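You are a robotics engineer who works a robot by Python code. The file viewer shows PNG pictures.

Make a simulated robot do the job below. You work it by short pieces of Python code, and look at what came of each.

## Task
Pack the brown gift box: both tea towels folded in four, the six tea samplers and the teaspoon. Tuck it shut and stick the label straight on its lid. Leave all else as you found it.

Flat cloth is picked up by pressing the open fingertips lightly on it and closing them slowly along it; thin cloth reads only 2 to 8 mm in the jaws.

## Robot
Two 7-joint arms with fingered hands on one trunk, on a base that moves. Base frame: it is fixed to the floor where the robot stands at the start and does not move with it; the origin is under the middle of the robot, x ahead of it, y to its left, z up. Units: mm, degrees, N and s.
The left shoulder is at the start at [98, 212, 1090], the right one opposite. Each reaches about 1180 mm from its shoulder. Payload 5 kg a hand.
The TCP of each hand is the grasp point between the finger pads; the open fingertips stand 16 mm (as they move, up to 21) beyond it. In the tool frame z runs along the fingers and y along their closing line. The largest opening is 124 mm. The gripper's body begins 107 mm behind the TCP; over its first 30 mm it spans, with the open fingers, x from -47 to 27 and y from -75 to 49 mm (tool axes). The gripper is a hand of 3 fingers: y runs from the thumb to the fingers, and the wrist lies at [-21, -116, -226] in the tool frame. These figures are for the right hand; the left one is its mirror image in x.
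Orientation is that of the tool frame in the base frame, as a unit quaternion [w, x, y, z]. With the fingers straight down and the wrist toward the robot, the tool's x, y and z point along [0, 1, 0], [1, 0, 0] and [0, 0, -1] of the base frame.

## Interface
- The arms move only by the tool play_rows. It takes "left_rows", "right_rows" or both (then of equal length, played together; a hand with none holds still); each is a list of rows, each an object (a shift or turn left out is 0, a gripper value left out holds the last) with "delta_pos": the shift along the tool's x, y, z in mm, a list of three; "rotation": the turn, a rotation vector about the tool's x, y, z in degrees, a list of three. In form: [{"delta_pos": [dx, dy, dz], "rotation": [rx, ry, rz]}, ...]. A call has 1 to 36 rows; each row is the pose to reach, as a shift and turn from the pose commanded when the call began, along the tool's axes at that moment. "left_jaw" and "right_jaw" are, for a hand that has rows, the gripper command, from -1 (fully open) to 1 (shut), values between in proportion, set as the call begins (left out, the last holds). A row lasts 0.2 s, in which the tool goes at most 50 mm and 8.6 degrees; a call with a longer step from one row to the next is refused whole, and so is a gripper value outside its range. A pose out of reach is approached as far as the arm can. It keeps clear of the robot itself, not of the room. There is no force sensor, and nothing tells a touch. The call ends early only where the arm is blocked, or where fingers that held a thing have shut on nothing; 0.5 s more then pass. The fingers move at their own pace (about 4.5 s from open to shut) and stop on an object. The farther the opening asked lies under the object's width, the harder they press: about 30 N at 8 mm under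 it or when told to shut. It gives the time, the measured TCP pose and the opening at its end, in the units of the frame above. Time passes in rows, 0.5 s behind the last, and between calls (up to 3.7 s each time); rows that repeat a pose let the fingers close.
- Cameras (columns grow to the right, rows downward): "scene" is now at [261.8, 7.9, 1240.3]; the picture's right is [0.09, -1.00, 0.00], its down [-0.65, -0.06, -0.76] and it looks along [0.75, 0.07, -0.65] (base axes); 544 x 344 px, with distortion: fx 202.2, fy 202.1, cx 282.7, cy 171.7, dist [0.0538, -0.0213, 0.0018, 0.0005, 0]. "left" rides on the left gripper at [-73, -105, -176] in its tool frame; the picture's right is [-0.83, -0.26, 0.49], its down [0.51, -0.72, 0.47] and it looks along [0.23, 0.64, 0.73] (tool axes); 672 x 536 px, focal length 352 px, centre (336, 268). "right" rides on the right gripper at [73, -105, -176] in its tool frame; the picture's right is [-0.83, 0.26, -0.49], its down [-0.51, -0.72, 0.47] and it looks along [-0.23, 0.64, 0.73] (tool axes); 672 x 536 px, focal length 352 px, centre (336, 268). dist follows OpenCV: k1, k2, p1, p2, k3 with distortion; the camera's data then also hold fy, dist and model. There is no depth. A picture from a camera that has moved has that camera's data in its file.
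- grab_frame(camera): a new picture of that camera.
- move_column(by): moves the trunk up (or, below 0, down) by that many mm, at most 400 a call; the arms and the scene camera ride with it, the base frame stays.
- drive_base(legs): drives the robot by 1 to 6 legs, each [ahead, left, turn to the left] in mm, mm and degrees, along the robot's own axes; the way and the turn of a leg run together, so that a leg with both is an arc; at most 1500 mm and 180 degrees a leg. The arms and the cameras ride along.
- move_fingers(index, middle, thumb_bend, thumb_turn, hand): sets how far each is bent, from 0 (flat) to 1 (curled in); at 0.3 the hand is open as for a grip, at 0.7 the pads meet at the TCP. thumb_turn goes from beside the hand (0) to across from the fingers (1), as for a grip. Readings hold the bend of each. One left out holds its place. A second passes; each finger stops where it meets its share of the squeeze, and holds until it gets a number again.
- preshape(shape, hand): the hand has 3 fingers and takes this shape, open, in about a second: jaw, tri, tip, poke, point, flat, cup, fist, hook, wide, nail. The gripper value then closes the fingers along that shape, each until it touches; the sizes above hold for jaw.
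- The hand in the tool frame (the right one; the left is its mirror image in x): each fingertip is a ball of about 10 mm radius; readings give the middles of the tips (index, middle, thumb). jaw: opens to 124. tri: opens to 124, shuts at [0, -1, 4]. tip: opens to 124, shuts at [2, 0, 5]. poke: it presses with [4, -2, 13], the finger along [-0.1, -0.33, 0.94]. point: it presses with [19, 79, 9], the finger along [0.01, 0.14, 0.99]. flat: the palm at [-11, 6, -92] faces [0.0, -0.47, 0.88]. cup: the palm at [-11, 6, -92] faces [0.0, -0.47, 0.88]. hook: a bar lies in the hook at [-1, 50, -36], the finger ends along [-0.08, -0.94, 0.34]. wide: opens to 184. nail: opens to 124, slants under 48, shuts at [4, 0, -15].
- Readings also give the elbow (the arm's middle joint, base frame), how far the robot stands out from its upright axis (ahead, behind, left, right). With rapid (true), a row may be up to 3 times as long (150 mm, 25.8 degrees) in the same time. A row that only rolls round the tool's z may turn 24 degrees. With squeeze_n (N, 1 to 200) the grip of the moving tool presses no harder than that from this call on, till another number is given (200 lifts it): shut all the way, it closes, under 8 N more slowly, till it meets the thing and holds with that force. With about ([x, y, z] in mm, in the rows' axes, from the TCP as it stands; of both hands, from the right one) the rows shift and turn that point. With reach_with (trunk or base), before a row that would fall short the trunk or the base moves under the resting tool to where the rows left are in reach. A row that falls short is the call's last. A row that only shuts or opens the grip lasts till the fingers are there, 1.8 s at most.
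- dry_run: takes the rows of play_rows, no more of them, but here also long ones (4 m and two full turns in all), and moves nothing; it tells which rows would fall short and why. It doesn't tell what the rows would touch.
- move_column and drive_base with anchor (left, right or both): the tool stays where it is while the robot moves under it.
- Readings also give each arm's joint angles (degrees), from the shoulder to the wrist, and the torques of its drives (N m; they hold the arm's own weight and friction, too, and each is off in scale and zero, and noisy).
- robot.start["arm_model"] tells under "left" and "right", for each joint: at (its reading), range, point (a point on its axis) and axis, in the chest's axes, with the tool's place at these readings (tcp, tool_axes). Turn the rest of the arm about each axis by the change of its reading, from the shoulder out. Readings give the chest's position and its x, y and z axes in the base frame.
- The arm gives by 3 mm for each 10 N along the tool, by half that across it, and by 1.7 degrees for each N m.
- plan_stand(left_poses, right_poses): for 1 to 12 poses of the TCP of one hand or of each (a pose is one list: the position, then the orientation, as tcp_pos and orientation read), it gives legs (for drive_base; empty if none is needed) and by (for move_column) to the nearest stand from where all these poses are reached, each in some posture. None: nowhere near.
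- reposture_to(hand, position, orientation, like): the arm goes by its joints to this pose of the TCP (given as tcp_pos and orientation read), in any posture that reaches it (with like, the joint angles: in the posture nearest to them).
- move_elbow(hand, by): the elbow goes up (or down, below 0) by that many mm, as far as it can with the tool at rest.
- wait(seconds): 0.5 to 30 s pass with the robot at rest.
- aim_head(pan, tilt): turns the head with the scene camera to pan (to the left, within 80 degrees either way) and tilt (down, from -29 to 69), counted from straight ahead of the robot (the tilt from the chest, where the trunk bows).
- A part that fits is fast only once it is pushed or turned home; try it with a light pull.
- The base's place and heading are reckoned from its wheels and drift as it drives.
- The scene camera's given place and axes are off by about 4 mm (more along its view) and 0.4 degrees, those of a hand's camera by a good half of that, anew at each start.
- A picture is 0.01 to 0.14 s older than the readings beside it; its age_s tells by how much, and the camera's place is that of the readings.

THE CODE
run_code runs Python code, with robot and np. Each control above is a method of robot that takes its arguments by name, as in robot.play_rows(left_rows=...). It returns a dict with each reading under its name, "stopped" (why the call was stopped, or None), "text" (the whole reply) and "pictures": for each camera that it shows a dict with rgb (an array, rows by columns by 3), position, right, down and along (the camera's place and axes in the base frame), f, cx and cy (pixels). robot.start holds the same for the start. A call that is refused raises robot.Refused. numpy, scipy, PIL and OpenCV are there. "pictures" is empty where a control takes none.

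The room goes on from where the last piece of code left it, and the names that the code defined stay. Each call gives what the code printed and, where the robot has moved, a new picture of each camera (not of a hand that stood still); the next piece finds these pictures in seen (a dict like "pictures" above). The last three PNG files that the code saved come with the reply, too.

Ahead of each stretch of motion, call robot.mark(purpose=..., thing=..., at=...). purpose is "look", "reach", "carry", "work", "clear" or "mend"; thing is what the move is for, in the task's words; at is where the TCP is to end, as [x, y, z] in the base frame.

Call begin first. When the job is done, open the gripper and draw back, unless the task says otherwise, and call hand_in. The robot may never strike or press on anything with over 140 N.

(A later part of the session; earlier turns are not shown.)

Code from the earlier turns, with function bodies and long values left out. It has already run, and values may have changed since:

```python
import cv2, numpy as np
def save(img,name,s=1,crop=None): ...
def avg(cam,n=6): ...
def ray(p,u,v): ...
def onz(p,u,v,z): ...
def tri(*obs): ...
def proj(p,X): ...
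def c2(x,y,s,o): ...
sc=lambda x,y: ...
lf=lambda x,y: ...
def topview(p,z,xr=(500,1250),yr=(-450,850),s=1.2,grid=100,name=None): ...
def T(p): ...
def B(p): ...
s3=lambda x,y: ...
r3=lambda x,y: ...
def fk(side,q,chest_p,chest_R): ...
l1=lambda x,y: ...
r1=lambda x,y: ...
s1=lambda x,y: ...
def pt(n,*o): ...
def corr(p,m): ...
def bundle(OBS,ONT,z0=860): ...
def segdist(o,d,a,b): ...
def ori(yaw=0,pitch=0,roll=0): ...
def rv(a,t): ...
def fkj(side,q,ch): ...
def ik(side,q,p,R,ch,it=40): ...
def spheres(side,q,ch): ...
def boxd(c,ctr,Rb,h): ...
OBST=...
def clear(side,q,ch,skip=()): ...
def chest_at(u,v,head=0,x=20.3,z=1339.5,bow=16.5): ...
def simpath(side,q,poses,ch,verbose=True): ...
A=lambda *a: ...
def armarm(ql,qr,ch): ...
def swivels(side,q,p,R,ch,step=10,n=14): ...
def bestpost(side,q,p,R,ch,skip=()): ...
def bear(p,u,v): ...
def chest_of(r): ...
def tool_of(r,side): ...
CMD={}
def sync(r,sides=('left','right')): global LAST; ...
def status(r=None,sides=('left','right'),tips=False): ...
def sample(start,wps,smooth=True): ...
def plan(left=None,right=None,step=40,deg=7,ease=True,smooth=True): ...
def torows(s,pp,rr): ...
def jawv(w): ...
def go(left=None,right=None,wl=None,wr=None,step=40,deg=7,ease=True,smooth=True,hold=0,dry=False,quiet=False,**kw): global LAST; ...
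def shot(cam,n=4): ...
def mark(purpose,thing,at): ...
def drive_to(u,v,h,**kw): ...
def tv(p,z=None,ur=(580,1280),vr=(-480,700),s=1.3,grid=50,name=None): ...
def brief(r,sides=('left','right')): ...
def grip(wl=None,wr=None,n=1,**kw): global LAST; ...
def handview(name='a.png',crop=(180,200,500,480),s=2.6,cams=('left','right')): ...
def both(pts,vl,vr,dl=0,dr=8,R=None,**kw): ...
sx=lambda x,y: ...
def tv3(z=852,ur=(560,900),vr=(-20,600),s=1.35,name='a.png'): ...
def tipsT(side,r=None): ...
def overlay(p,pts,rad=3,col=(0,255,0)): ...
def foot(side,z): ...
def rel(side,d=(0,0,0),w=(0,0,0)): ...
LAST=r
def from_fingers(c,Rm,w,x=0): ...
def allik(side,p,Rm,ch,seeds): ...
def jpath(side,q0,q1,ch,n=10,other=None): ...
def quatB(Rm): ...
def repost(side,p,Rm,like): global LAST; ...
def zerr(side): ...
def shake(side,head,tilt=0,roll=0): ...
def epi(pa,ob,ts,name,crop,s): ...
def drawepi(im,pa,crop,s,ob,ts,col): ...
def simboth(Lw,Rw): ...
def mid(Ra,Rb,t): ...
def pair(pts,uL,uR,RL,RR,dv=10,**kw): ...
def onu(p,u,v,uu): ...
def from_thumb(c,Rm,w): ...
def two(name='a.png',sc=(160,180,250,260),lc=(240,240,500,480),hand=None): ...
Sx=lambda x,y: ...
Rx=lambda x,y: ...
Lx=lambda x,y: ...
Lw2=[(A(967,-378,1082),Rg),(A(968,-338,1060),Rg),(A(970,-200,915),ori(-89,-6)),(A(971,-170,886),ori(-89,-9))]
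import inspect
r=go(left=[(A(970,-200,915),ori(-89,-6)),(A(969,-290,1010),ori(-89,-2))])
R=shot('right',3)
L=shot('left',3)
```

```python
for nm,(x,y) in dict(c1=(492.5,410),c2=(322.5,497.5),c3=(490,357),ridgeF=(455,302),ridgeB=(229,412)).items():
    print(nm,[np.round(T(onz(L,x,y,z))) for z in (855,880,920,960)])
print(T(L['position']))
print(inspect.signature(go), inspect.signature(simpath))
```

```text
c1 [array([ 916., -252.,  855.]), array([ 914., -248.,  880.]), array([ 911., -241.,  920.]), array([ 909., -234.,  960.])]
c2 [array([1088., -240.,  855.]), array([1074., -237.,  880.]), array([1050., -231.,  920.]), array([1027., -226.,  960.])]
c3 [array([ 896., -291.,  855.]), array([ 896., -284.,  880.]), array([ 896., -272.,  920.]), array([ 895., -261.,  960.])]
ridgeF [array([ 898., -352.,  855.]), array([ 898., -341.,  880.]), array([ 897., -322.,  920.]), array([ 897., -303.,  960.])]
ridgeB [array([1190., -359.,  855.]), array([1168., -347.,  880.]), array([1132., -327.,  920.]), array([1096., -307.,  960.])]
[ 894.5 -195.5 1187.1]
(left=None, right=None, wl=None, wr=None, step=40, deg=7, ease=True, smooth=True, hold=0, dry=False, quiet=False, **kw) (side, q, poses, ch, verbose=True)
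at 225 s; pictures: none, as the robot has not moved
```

```python
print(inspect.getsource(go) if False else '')
Rg=ori(-89,0)
Lw3=[(A(968,-330,1120),ori(-89,3)),(A(968,-365,1225),ori(-89,8)),(A(968,-440,1225),ori(-89,12)),(A(968,-445,1140),ori(-89,14))]
Lw4=[(A(968,-370,1080),ori(-89,8)),(A(969,-280,995),ori(-89,0)),(A(970,-205,925),ori(-89,-6)),(A(971,-168,886),ori(-89,-9))]
q=LAST['joint_angles']['left'] if 'joint_angles' in LAST else None
print([k for k in LAST.keys()])
try:
    print(go(left=Lw3+Lw4,dry=True))
except Exception as e: print(e)
```

```text
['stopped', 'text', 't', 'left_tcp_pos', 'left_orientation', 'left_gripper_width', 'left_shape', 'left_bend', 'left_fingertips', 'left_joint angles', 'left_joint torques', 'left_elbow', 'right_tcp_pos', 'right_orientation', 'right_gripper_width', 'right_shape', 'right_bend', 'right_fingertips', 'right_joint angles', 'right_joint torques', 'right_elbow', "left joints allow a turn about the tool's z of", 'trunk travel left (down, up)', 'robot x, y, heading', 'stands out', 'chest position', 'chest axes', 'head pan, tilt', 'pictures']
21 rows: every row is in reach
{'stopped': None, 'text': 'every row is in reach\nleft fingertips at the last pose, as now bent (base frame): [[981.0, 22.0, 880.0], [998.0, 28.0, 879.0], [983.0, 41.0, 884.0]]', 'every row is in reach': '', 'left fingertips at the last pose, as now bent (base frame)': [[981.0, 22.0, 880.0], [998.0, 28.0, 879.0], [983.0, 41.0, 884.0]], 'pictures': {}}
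at 225 s; pictures: scene
```

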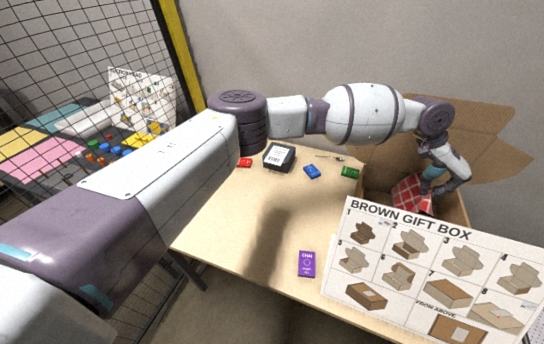

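```python
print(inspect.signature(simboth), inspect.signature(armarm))
Rw3=[(A(885,-590,1275),ori(65,8))]
try:
    simboth(Lw3,Rw3)
except Exception as e:
    import traceback; traceback.print_exc()
ch=chest_of(LAST)
simpath('left',np.array(LAST['left_joint angles']),[CMD['left']]+Lw3+Lw4,ch)
```

```text
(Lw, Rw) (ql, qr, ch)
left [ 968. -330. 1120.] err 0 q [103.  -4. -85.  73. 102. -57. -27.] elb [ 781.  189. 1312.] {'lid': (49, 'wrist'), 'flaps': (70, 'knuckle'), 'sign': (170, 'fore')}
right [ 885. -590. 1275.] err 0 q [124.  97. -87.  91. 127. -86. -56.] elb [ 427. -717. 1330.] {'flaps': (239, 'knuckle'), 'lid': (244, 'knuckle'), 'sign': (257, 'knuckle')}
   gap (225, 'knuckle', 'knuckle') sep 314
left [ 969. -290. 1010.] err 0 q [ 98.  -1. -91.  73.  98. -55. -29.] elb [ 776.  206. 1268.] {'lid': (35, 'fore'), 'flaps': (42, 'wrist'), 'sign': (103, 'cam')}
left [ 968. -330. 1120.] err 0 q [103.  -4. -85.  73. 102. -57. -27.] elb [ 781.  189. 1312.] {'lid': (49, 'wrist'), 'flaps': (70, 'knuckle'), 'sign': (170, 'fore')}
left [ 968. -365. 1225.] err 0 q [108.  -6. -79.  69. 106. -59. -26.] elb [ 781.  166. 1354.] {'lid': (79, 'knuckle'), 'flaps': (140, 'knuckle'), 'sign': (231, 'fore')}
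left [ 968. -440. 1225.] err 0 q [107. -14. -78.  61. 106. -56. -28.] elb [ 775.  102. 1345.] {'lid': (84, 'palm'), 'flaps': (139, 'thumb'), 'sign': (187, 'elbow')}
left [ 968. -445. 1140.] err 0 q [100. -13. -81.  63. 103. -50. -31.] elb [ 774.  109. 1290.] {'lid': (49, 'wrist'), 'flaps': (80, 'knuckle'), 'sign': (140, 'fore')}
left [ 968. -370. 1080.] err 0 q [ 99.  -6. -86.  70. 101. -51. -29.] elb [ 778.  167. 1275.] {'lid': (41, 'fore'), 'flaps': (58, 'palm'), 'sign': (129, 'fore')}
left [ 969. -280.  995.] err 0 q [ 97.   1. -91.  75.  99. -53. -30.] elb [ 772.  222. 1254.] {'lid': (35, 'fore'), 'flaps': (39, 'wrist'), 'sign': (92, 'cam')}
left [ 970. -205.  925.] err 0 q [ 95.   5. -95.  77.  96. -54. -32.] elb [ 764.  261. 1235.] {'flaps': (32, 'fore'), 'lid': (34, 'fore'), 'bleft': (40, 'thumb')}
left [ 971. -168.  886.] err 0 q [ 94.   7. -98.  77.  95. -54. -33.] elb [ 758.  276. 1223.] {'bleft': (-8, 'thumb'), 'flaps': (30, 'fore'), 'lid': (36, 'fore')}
at 225 s; pictures: none, as the robot has not moved
```

```python
mark("mend","red tea towel",(968,-445,1150))
Lw3=[(A(968,-325,1120),ori(-89,3)),(A(968,-345,1222),ori(-89,8)),(A(968,-440,1232),ori(-89,12)),(A(968,-448,1150),ori(-89,14))]
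Rw3=[(A(896,-560,1270),ori(65,6)),(A(885,-610,1275),ori(65,12)),(A(882,-625,1270),ori(65,16)),(A(882,-625,1260),ori(65,18))]
simboth(Lw3,Rw3)
```

```text
left [ 968. -325. 1120.] err 0 q [103.  -3. -85.  73. 102. -57. -27.] elb [ 781.  194. 1312.] {'lid': (49, 'wrist'), 'flaps': (70, 'knuckle'), 'sign': (171, 'thumb')}
right [ 896. -560. 1270.] err 0 q [123.  95. -87.  94. 125. -84. -53.] elb [ 439. -715. 1334.] {'lid': (213, 'knuckle'), 'flaps': (219, 'knuckle'), 'sign': (247, 'knuckle')}
   gap (197, 'knuckle', 'knuckle') sep 288
left [ 968. -345. 1222.] err 0 q [108.  -4. -79.  72. 106. -59. -26.] elb [ 781.  186. 1351.] {'lid': (78, 'knuckle'), 'flaps': (138, 'knuckle'), 'sign': (230, 'thumb')}
right [ 885. -610. 1275.] err 0 q [124.  97. -88.  87. 131. -86. -60.] elb [ 420. -717. 1328.] {'flaps': (249, 'knuckle'), 'lid': (264, 'knuckle'), 'sign': (267, 'knuckle')}
   gap (202, 'knuckle', 'knuckle') sep 283
left [ 968. -440. 1232.] err 0 q [107. -14. -78.  61. 106. -56. -28.] elb [ 775.  102. 1350.] {'lid': (87, 'thumb'), 'flaps': (145, 'thumb'), 'sign': (190, 'elbow')}
right [ 882. -625. 1270.] err 0 q [124.  99. -89.  85. 135. -86. -64.] elb [ 411. -718. 1324.] {'flaps': (257, 'knuckle'), 'sign': (271, 'knuckle'), 'lid': (281, 'knuckle')}
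   gap (139, 'knuckle', 'knuckle') sep 208
left [ 968. -448. 1150.] err 0 q [101. -13. -81.  62. 104. -50. -30.] elb [ 774.  106. 1296.] {'lid': (54, 'wrist'), 'flaps': (86, 'knuckle'), 'sign': (144, 'fore')}
right [ 882. -625. 1260.] err 0 q [123.  99. -91.  85. 137. -84. -66.] elb [ 405. -719. 1322.] {'flaps': (253, 'knuckle'), 'sign': (264, 'knuckle'), 'lid': (281, 'knuckle')}
   gap (163, 'knuckle', 'knuckle') sep 225
at 225 s; pictures: none, as the robot has not moved
```

```python
Rw3=[(A(902,-540,1265),ori(65,3)),(A(897,-570,1268),ori(65,7)),(A(894,-588,1270),ori(65,10)),(A(894,-590,1268),ori(65,11))]
r=go(left=Lw3,right=Rw3)
brief(r,['left','right'])
R=shot('right',3); L=shot('left',3)
save(R['rgb'],'r.png',2,(60,60,460,460))
```

```text
t 227.9 stopped None base [296.8, 18.2, 20.3] chest [ 316.3  -34.3 1339.6]
left tcp [ 969.3 -447.3 1150.2] err [1.3 0.7 0.2] [ 0.2  0.2 -0. ] w 0.0 elb [ 776.3  108.5 1323.1] q [105. -13. -87.  62. 112. -47. -32.] {'lid': (53, 'wrist'), 'flaps': (85, 'knuckle'), 'sign': (167, 'fore')}
right tcp [ 895.9 -589.2 1267.3] err [ 1.9  0.8 -0.7] [ 0.1 -0.1  0.2] w 49.1 elb [ 428.6 -716.8 1330.1] q [123.  96. -88.  89. 130. -84. -59.] {'flaps': (230, 'knuckle'), 'lid': (239, 'knuckle'), 'sign': (256, 'knuckle')}
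left cmd [ 968. -448. 1150.] err [1.3 0.7 0.2] [ 0.2  0.2 -0. ] w 0.0 [[-6.0, 6.7, 4.7], [12.0, 4.7, 6.2], [-0.6, -11.9, 4.2]] [39.9, -1.09, 16.9, 0.24, 0.51, 0.87, 0.05]
right cmd [ 894. -590. 1268.] err [ 1.9  0.8 -0.7] [ 0.1 -0.1  0.2] w 49.1 [[9.2, 34.0, 4.9], [-16.4, 35.4, 4.6], [0.2, -36.3, 4.3]] [12.4, -10.63, 17.13, 0.14, 1.47, 0.24, 0.25]
at 229 s; pictures: scene, right, left, r.png
```

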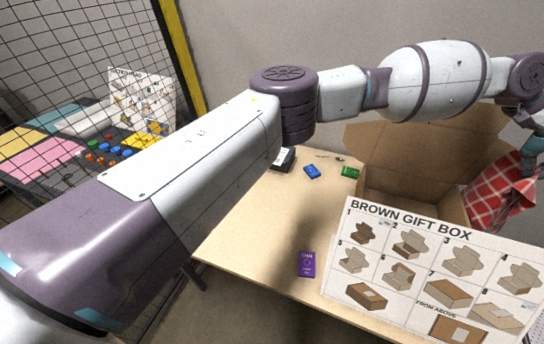

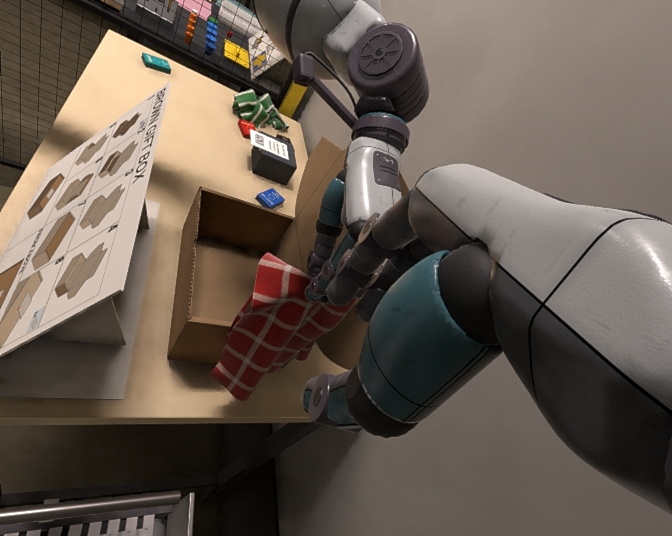

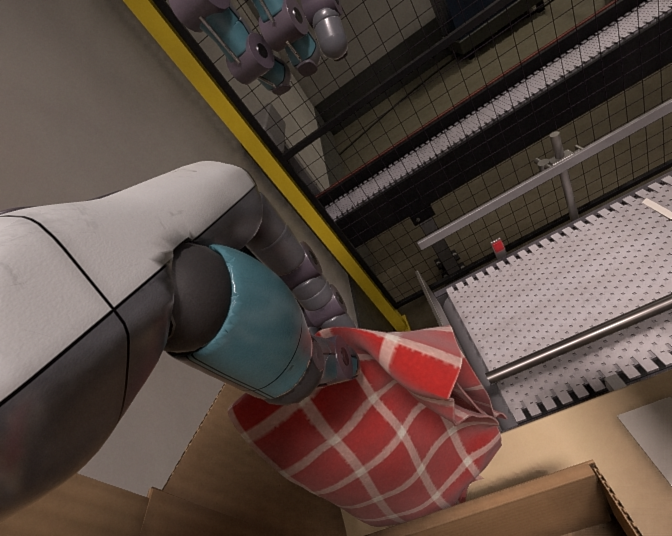

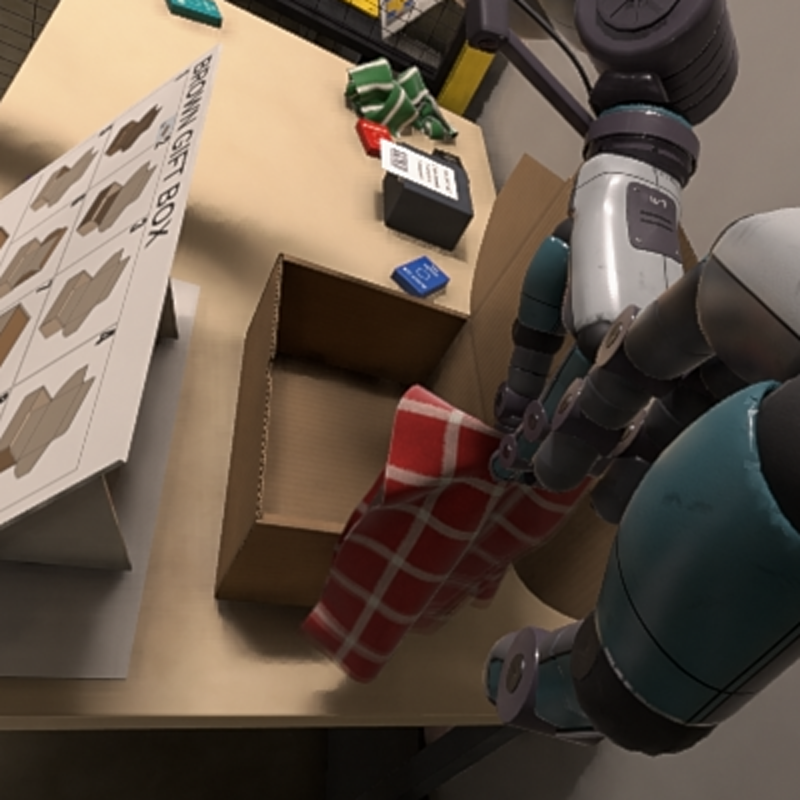

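```python
R=shot('right',3); L=shot('left',3); S=shot('scene',3)
save(R['rgb'],'r.png',4,(170,230,380,420))
save(L['rgb'],'l.png',3,(220,300,620,536))
save(S['rgb'],'s.png',6,(420,110,544,260))
```

```text
at 230 s; pictures: r.png, l.png, s.png
```

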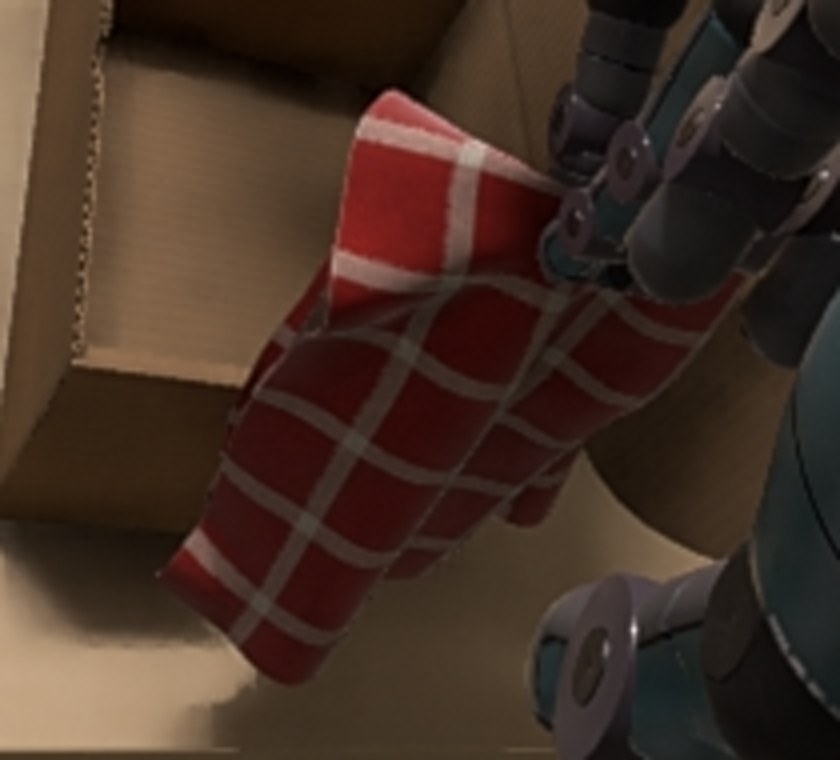

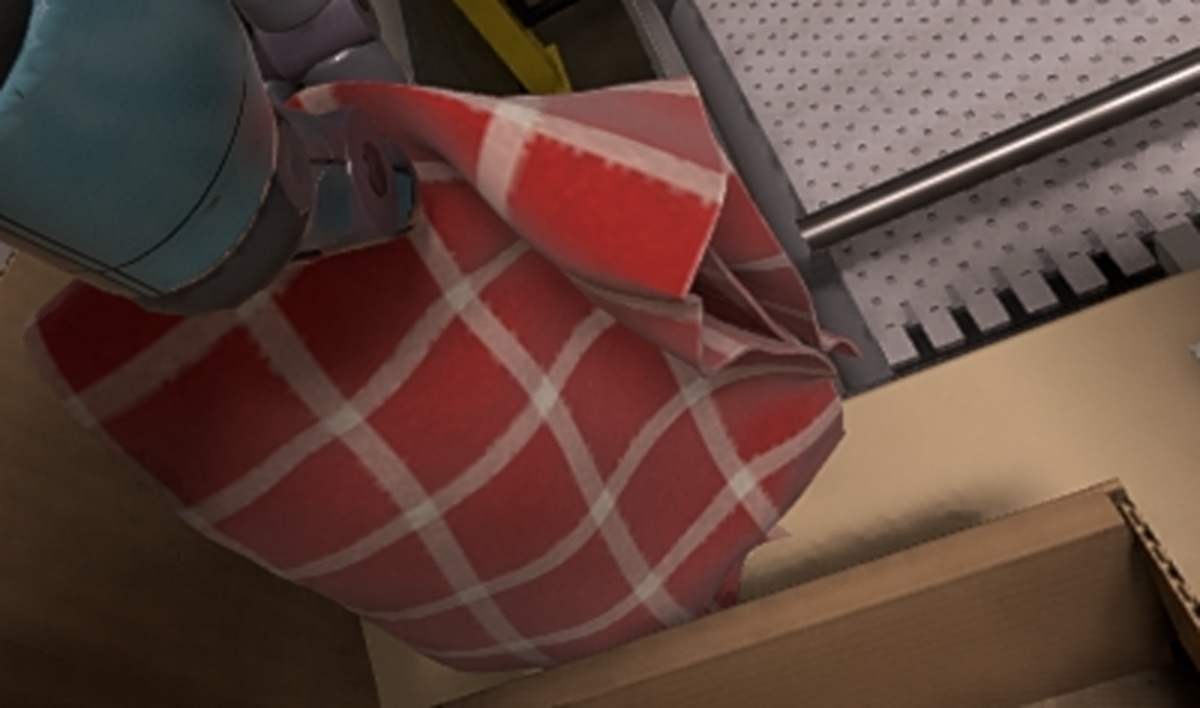

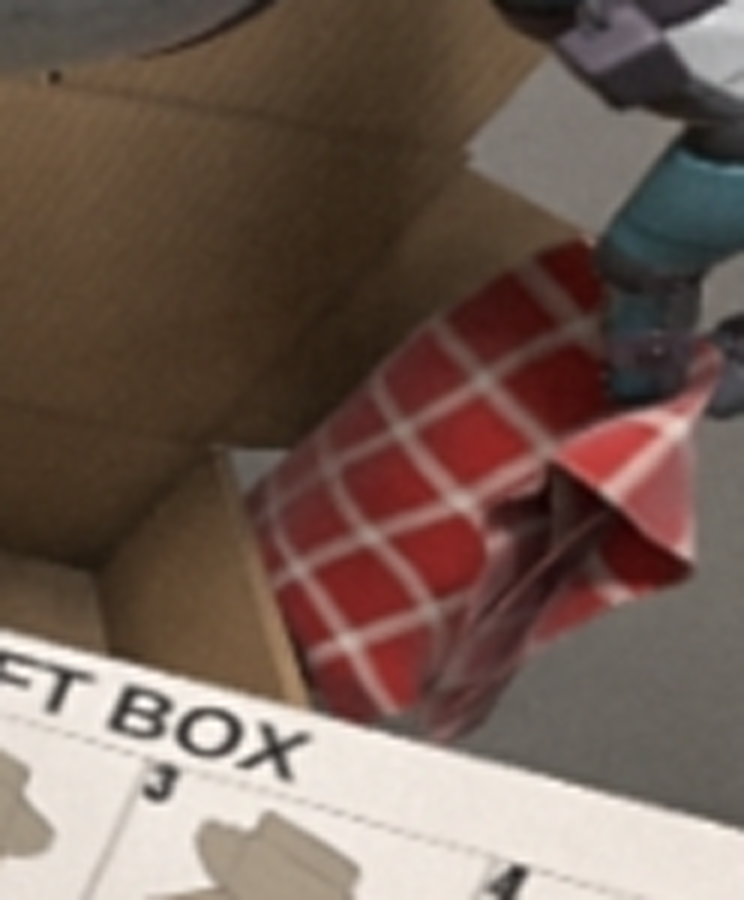

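```python
mark("carry","red tea towel",(971,-170,886))
Lw4=[(A(968,-436,1105),ori(-89,12)),(A(968,-385,1052),ori(-89,8)),(A(969,-300,992),ori(-89,1)),(A(970,-215,926),ori(-89,-6)),(A(971,-170,886),ori(-89,-9))]
r=go(left=Lw4,step=32)
brief(r,['left'])
R=shot('right',3); L=shot('left',3)
save(R['rgb'],'r.png',5,(160,180,320,370))
save(L['rgb'],'l.png',2,(200,80,560,480))
```

```text
t 233.5 stopped None base [296.8, 18.3, 20.3] chest [ 315.9  -34.4 1340.5]
left tcp [ 972.2 -169.7  885.7] err [ 1.2  0.3 -0.3] [-0.1  0.2  0.2] w 0.0 elb [ 762.2  270.5 1241.8] q [  96.    6. -101.   76.   99.  -51.  -34.] {'bleft': (-6, 'thumb'), 'flaps': (29, 'fore'), 'lid': (34, 'fore')}
left cmd [ 971. -170.  886.] err [ 1.2  0.3 -0.3] [-0.1  0.2  0.2] w 0.0 [[-6.0, 6.7, 4.7], [12.0, 4.7, 6.2], [-0.6, -11.9, 4.2]] [42.88, -2.2, 16.51, 1.18, 0.11, 0.15, -0.02]
at 234 s; pictures: scene, left, r.png, l.png
```

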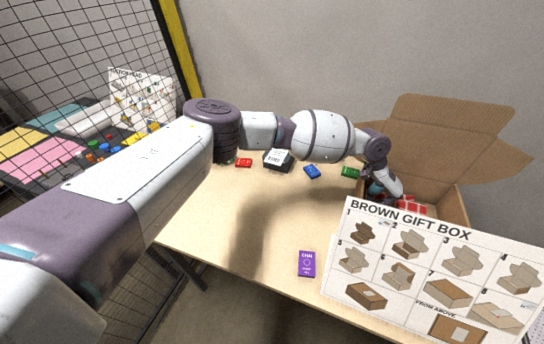

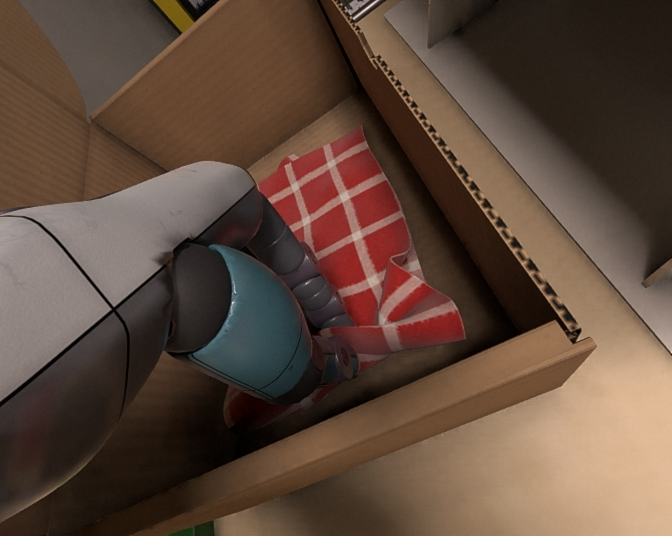

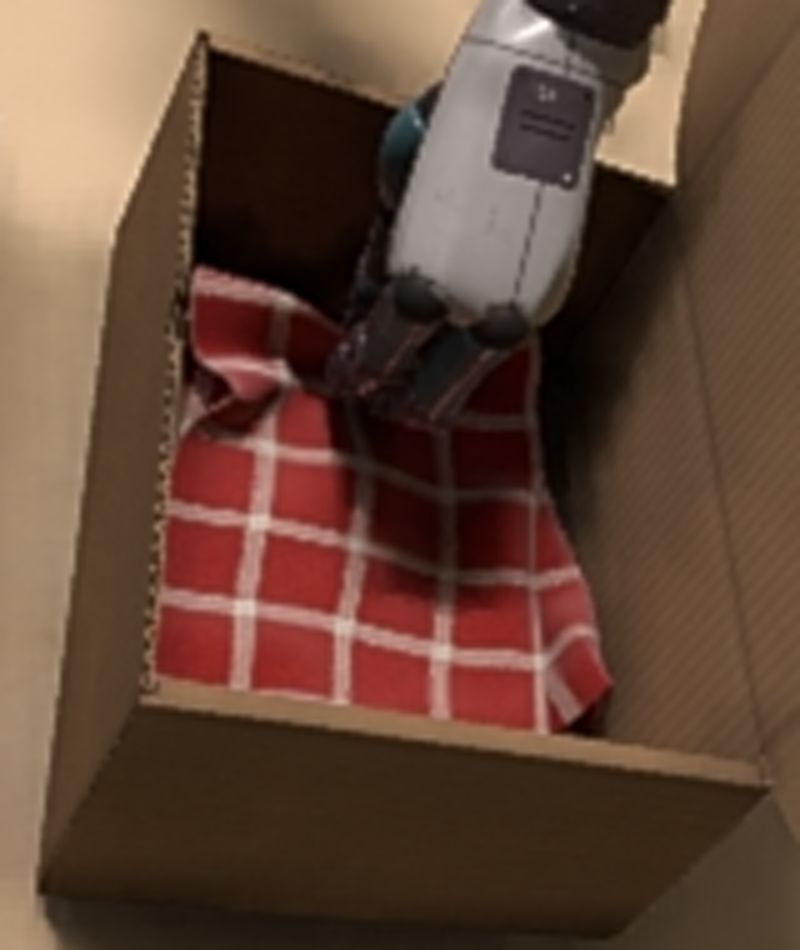

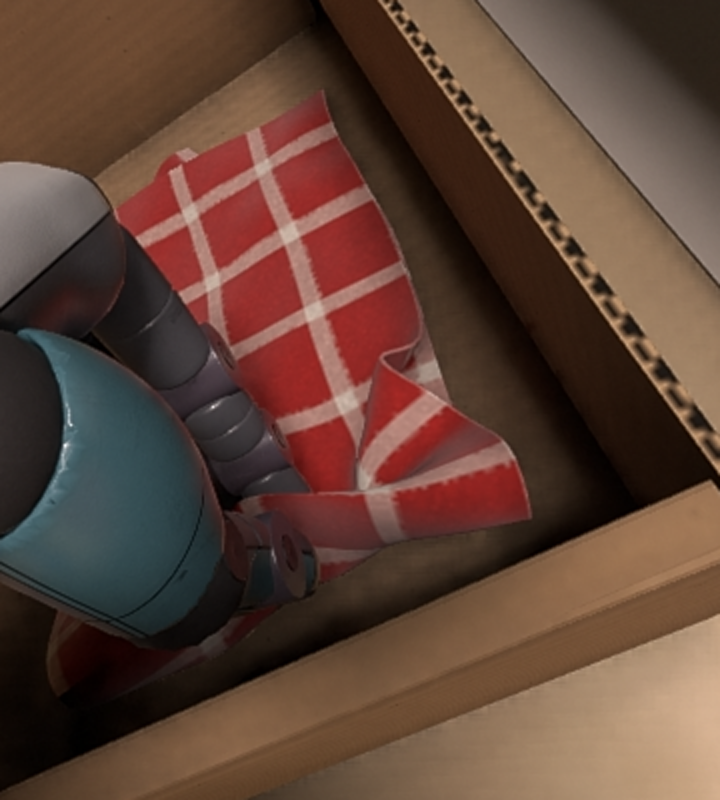

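```python
tv(R,860,(850,1120),(-420,-90),3,50,'tvr.png')
tv(L,860,(850,1120),(-420,-90),3,50,'tvl.png')
```

```text
at 234 s; pictures: tvr.png, tvl.png
```

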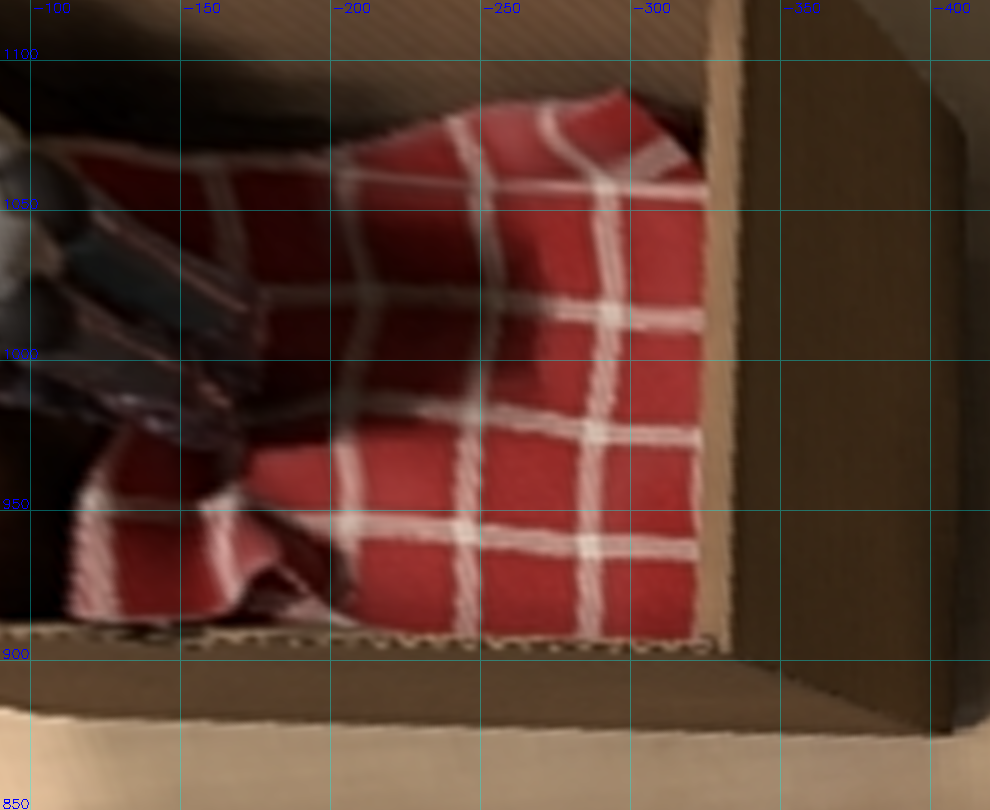

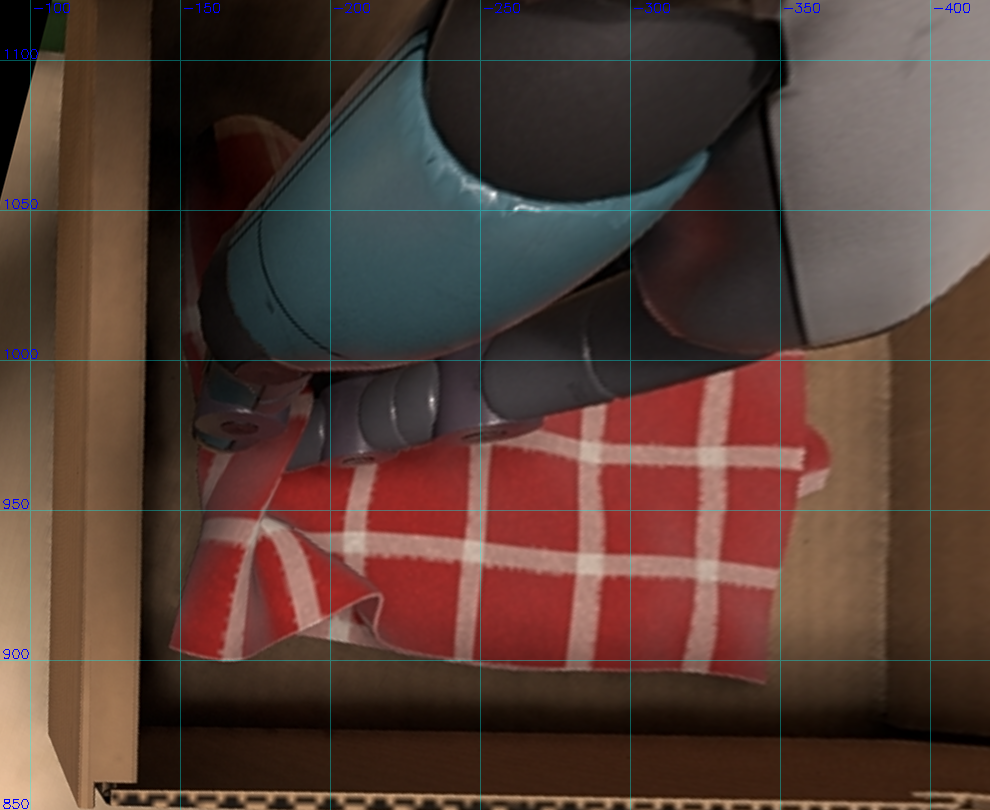

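```python
ch=chest_of(LAST)
Lw5=[(A(970,-178,935),ori(-89,5)),(A(968,-170,985),ori(-89,28)),(A(966,-140,1005),ori(-89,48))]
simpath('left',np.array(LAST['left_joint angles']),[CMD['left']]+Lw5+[(A(966,-100,998),ori(-89,58))],ch)
print(go(left=Lw5+[(A(966,-100,998),ori(-89,58))],dry=True)['text'])
print(robot.start['arm_model']['left'])
```

```text
left [ 971. -170.  886.] err 0 q [  96.    6. -102.   76.   99.  -51.  -34.] elb [ 763.  271. 1243.] {'bleft': (-6, 'thumb'), 'flaps': (30, 'fore'), 'lid': (36, 'fore')}
left [ 970. -178.  935.] err 0 q [ 93.  13. -94.  81. 104. -46. -41.] elb [ 746.  320. 1223.] {'bleft': (18, 'thumb'), 'flaps': (32, 'fore'), 'lid': (46, 'wrist')}
left [ 968. -170.  985.] err 0 q [ 81.  20. -79.  85. 118. -42. -60.] elb [ 696.  374. 1146.] {'flaps': (40, 'wrist'), 'bleft': (41, 'thumb'), 'lid': (58, 'palm')}
left [ 966. -140. 1005.] err 0 q [ 67.  22. -63.  83. 133. -47. -80.] elb [ 637.  382. 1060.] {'bleft': (55, 'thumb'), 'flaps': (58, 'palm'), 'lid': (71, 'knuckle')}
left [ 966. -100.  998.] err 0 q [ 60.  22. -56.  80. 141. -55. -90.] elb [ 603.  381. 1022.] {'disp': (52, 'fore'), 'flaps': (59, 'palm'), 'bleft': (77, 'knuckle')}
11 rows: every row is in reach
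every row is in reach
left fingertips at the last pose, as now bent (base frame): [[963.0, 86.0, 1001.0], [980.0, 90.0, 999.0], [966.0, 98.0, 986.0]]
{'at': [112.05, 61.17, -45.41, 115.92, 68.83, -97.52, 43.93], 'range': [[-66.0, 170.0], [-23.0, 147.0], [-147.0, 147.0], [2.0, 144.0], [-164.0, 164.0], [-115.0, 115.0], [-172.0, 172.0]], 'point': [[20.0, 127.9, 0.0], [20.0, 211.7, 0.0], [84.1, 337.5, 26.0], [245.1, 618.5, 118.4], [276.9, 543.6, 239.4], [303.2, 335.9, 454.6], [355.8, 336.2, 438.5]], 'axis': [[0.0, -1.0, 0.0], [-0.3755, 0.0, 0.9268], [-0.447, -0.876, -0.1811], [0.8374, -0.3385, -0.4292], [-0.0876, 0.6918, -0.7167], [-0.2008, -0.717, -0.6675], [-0.9558, -0.0059, 0.2938]], 'slides': [False, False, False, False, False, False, False], 'tcp': [529.3, 316.2, 339.8], 'tool_axes': [[-0.0043, 1.0, 0.0061], [0.8099, -0.0001, 0.5865], [0.5865, 0.0075, -0.8099]]}
at 234 s; pictures: scene
```

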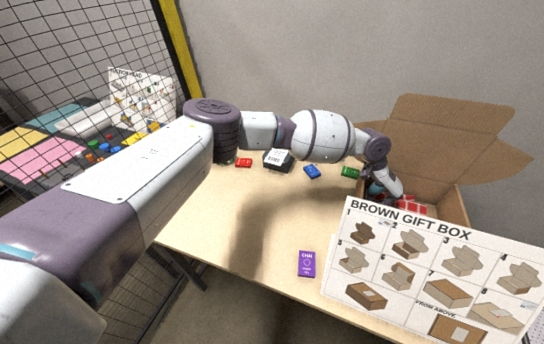

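```python
mark("mend","red tea towel",(966,-140,1005))
r=go(left=Lw5,step=30)
brief(r,['left'])
R=shot('right',3); L=shot('left',3)
save(R['rgb'],'r.png',5,(160,150,320,370))
tv(R,860,(850,1120),(-420,-90),3,50,'tvr.png')
```

```text
t 236.8 stopped None base [296.8, 18.3, 20.3] chest [ 316.6  -34.3 1339.9]
left tcp [ 966.5 -140.2 1004.4] err [ 0.5 -0.2 -0.6] [0.1 0.  0.3] w 0.0 elb [ 637.1  382.7 1059. ] q [ 67.  22. -63.  84. 132. -47. -79.] {'bleft': (55, 'thumb'), 'flaps': (58, 'palm'), 'lid': (70, 'knuckle')}
left cmd [ 966. -140. 1005.] err [ 0.5 -0.2 -0.6] [0.1 0.  0.3] w 0.0 [[-6.0, 6.7, 4.7], [12.0, 4.7, 6.2], [-0.6, -11.9, 4.2]] [36.98, 0.13, 14.59, 9.96, 1.06, -0.07, 0.12]
at 237 s; pictures: scene, left, r.png, tvr.png
```

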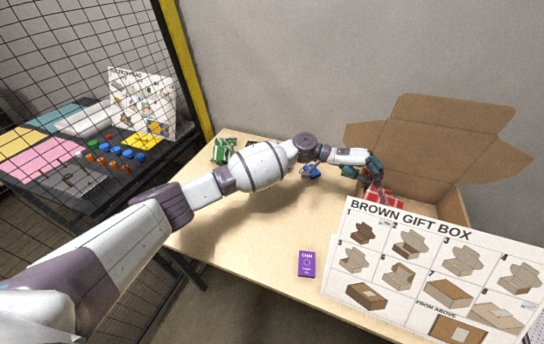

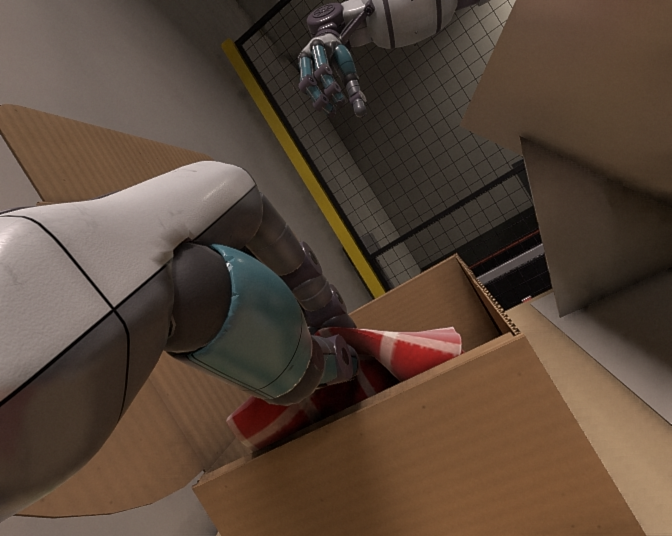

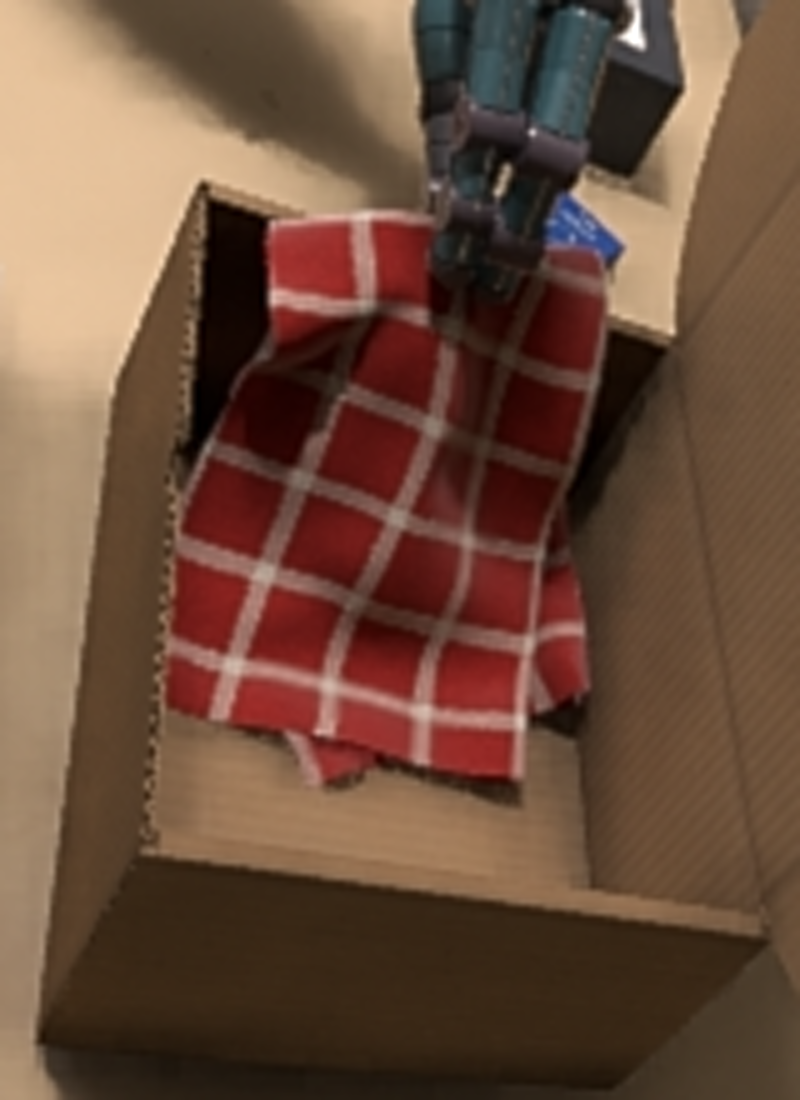

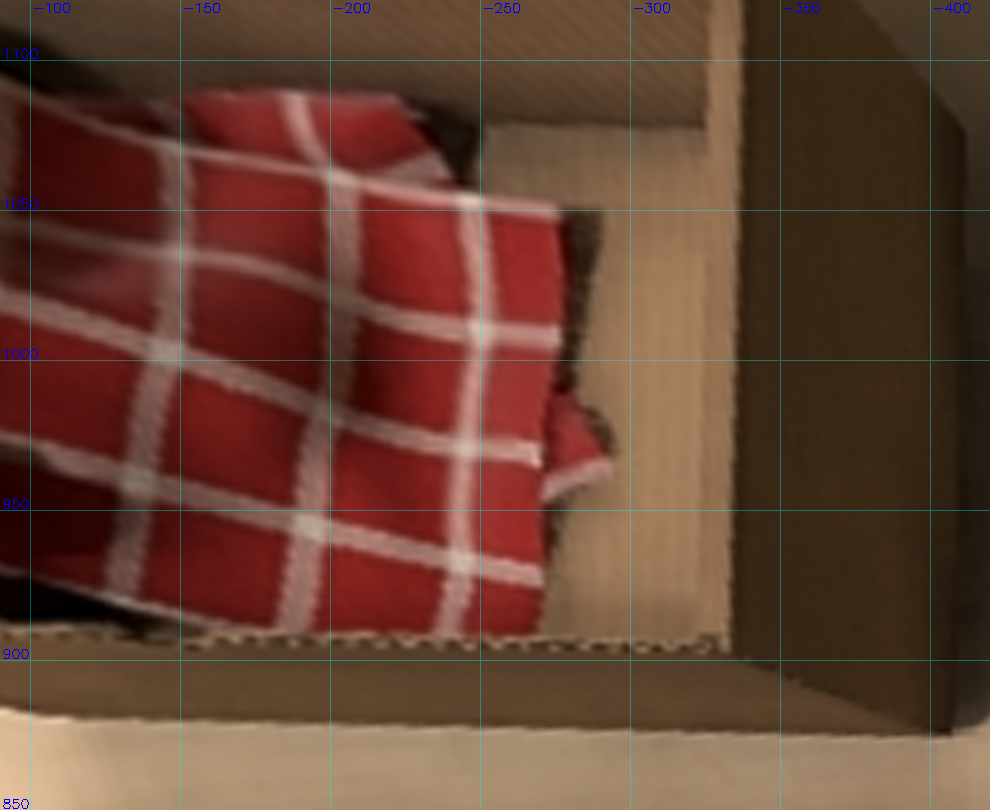

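```python
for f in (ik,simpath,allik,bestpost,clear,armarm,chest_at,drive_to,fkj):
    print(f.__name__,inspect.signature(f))
print(OBST if not callable(OBST) else '')
print(LAST['stands out'],LAST['trunk travel left (down, up)'],LAST['chest position'],LAST['chest axes'])
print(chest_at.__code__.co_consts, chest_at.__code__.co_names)
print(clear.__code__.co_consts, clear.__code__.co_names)
```

```text
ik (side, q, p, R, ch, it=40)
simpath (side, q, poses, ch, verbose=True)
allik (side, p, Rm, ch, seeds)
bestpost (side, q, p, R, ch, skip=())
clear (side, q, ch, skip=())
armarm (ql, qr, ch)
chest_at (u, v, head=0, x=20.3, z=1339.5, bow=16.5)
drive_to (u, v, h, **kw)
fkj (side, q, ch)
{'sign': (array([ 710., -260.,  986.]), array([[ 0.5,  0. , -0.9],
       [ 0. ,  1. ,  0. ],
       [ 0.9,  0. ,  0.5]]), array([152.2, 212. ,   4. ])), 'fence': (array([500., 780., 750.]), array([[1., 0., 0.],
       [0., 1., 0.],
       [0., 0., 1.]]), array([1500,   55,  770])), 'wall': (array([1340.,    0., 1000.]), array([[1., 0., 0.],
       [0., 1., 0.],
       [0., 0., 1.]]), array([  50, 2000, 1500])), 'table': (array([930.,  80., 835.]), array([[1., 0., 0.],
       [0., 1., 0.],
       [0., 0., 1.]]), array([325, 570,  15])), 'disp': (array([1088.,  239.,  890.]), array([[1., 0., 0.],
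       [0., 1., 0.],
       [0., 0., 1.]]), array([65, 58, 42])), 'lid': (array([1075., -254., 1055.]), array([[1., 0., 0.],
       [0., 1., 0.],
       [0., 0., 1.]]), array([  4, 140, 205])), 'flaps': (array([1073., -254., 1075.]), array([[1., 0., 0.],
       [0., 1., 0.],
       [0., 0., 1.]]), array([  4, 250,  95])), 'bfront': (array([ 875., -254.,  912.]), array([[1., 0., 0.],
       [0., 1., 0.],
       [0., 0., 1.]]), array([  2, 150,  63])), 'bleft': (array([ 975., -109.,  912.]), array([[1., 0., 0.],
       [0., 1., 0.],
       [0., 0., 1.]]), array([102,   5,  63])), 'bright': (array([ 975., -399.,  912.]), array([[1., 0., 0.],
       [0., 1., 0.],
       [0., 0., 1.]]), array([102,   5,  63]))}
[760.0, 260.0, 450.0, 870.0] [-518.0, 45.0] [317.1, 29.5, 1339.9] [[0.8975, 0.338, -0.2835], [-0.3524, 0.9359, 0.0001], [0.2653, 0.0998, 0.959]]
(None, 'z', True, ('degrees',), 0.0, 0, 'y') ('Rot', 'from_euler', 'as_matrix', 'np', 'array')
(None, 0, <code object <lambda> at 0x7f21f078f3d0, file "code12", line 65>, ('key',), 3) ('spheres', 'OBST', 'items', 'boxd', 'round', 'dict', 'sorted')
at 237 s; pictures: none, as the robot has not moved
```

```python
qL=np.array(LAST['left_joint angles']); qR=np.array(LAST['right_joint angles'])
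print(chest_of(LAST))
print(chest_at(295,-41,9))
for st in [(295,-41,9),(295,-120,0),(295,-200,0),(295,-253,0)]:
    ch=chest_at(*st)
    print('stand',st)
    simpath('right',qR,[(A(925,-440,1200),ori(89,10)),(A(925,-380,1050),ori(89,10)),(A(925,-280,970),ori(89,10)),(A(925,-175,886),ori(89,15))],ch)
    simpath('right',qR,[(A(1025,-440,1200),ori(89,10)),(A(1025,-175,886),ori(89,15))],ch)
```

```text
(array([ 316.6,  -34.3, 1339.9]), array([[ 0.9, -0.2,  0.3],
       [ 0.2,  1. ,  0. ],
       [-0.3,  0. ,  1. ]]))
(array([ 315.1,  -37.8, 1339.5]), array([[ 0.9, -0.2,  0.3],
       [ 0.1,  1. ,  0. ],
       [-0.3,  0. ,  1. ]]))
stand (295, -41, 9)
right [ 925. -440. 1200.] err 0 q [118.  85. -94.  95. 136. -81. -71.] elb [ 517. -700. 1347.] {'lid': (116, 'knuckle'), 'flaps': (150, 'knuckle'), 'sign': (186, 'thumb')}
right [ 925. -380. 1050.] err 0 q [ 108.   82. -102.   99.  135.  -64.  -78.] elb [ 537. -692. 1329.] {'flaps': (90, 'wrist'), 'sign': (93, 'cam'), 'lid': (101, 'palm')}
right [ 925. -280.  970.] err 0 q [ 103.   75. -105.  103.  133.  -49.  -76.] elb [ 594. -666. 1314.] {'sign': (32, 'cam'), 'bfront': (60, 'thumb'), 'bright': (62, 'thumb')}
right [ 925. -175.  886.] err 0 q [  93.   65. -105.  101.  138.  -36.  -82.] elb [ 657. -621. 1270.] {'sign': (-17, 'fore'), 'bfront': (19, 'thumb'), 'bleft': (27, 'knuckle')}
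right [1025. -440. 1200.] err 0 q [116.  73. -94.  77. 137. -83. -76.] elb [ 607. -658. 1360.] {'lid': (29, 'knuckle'), 'flaps': (91, 'thumb'), 'wall': (199, 'fore')}
right [1025. -175.  886.] err 0 q [ 91.  56. -99.  84. 142. -45. -85.] elb [ 706. -573. 1250.] {'flaps': (-22, 'fore'), 'lid': (-20, 'fore'), 'bleft': (27, 'knuckle')}
stand (295, -120, 0)
right [ 925. -440. 1200.] err 0 q [116.  69. -94.  97. 136. -73. -66.] elb [ 537. -766. 1365.] {'lid': (116, 'knuckle'), 'flaps': (150, 'knuckle'), 'sign': (186, 'thumb')}
right [ 925. -380. 1050.] err 0 q [106.  65. -99. 100. 132. -58. -71.] elb [ 565. -752. 1325.] {'flaps': (90, 'wrist'), 'sign': (93, 'cam'), 'lid': (101, 'palm')}
right [ 925. -280.  970.] err 0 q [ 101.   57. -102.  101.  128.  -46.  -67.] elb [ 623. -713. 1297.] {'sign': (32, 'cam'), 'bfront': (60, 'thumb'), 'bright': (62, 'thumb')}
right [ 925. -175.  886.] err 0 q [  92.   47. -101.   97.  129.  -35.  -70.] elb [ 673. -657. 1236.] {'sign': (-17, 'fore'), 'bfront': (19, 'thumb'), 'bleft': (27, 'knuckle')}
right [1025. -440. 1200.] err 0 q [114.  58. -93.  78. 138. -77. -72.] elb [ 619. -716. 1370.] {'lid': (29, 'knuckle'), 'flaps': (91, 'thumb'), 'wall': (199, 'fore')}
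right [1025. -175.  886.] err 0 q [ 91.  39. -97.  79. 135. -44. -78.] elb [ 714. -603. 1221.] {'flaps': (-22, 'fore'), 'lid': (-20, 'fore'), 'bleft': (27, 'knuckle')}
stand (295, -200, 0)
right [ 925. -440. 1200.] err 0 q [116.  65. -94. 101. 134. -66. -60.] elb [ 569. -829. 1370.] {'lid': (116, 'knuckle'), 'flaps': (150, 'knuckle'), 'sign': (186, 'thumb')}
right [ 925. -380. 1050.] err 0 q [106.  60. -99. 104. 129. -52. -63.] elb [ 604. -809. 1324.] {'flaps': (90, 'wrist'), 'sign': (93, 'cam'), 'lid': (101, 'palm')}
right [ 925. -280.  970.] err 0 q [ 101.   50. -103.  103.  123.  -41.  -58.] elb [ 666. -756. 1294.] {'sign': (32, 'cam'), 'bfront': (60, 'thumb'), 'bright': (62, 'thumb')}
right [ 925. -175.  886.] err 0 q [  92.   40. -102.   97.  122.  -31.  -61.] elb [ 711. -690. 1229.] {'sign': (1, 'fore'), 'bfront': (19, 'thumb'), 'bleft': (27, 'knuckle')}
right [1025. -440. 1200.] err 0 q [114.  54. -93.  83. 136. -71. -66.] elb [ 642. -778. 1373.] {'lid': (29, 'knuckle'), 'flaps': (91, 'thumb'), 'wall': (199, 'fore')}
right [1025. -175.  886.] err 0 q [ 91.  32. -97.  79. 131. -40. -71.] elb [ 741. -637. 1215.] {'flaps': (-22, 'fore'), 'lid': (-20, 'fore'), 'bleft': (27, 'knuckle')}
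stand (295, -253, 0)
right [ 925. -440. 1200.] err 0 q [116.  61. -94. 104. 132. -62. -55.] elb [ 595. -866. 1374.] {'lid': (116, 'knuckle'), 'flaps': (150, 'knuckle'), 'sign': (186, 'thumb')}
right [ 925. -380. 1050.] err 0 q [106.  56. -99. 105. 126. -48. -57.] elb [ 632. -841. 1324.] {'flaps': (90, 'wrist'), 'sign': (93, 'cam'), 'lid': (101, 'palm')}
right [ 925. -280.  970.] err 0 q [ 101.   45. -103.  103.  119.  -38.  -52.] elb [ 694. -779. 1293.] {'sign': (32, 'cam'), 'bfront': (60, 'thumb'), 'bright': (62, 'thumb')}
right [ 925. -175.  886.] err 0 q [  92.   34. -103.   95.  119.  -28.  -55.] elb [ 735. -706. 1225.] {'sign': (12, 'fore'), 'bfront': (19, 'thumb'), 'bleft': (27, 'knuckle')}
right [1025. -440. 1200.] err 0 q [114.  51. -93.  86. 135. -67. -62.] elb [ 660. -814. 1375.] {'lid': (29, 'knuckle'), 'flaps': (91, 'thumb'), 'wall': (199, 'fore')}
right [1025. -175.  886.] err 0 q [ 91.  28. -97.  77. 129. -38. -67.] elb [ 757. -655. 1210.] {'flaps': (-22, 'fore'), 'lid': (-20, 'fore'), 'bleft': (27, 'knuckle')}
at 237 s; pictures: none, as the robot has not moved
```

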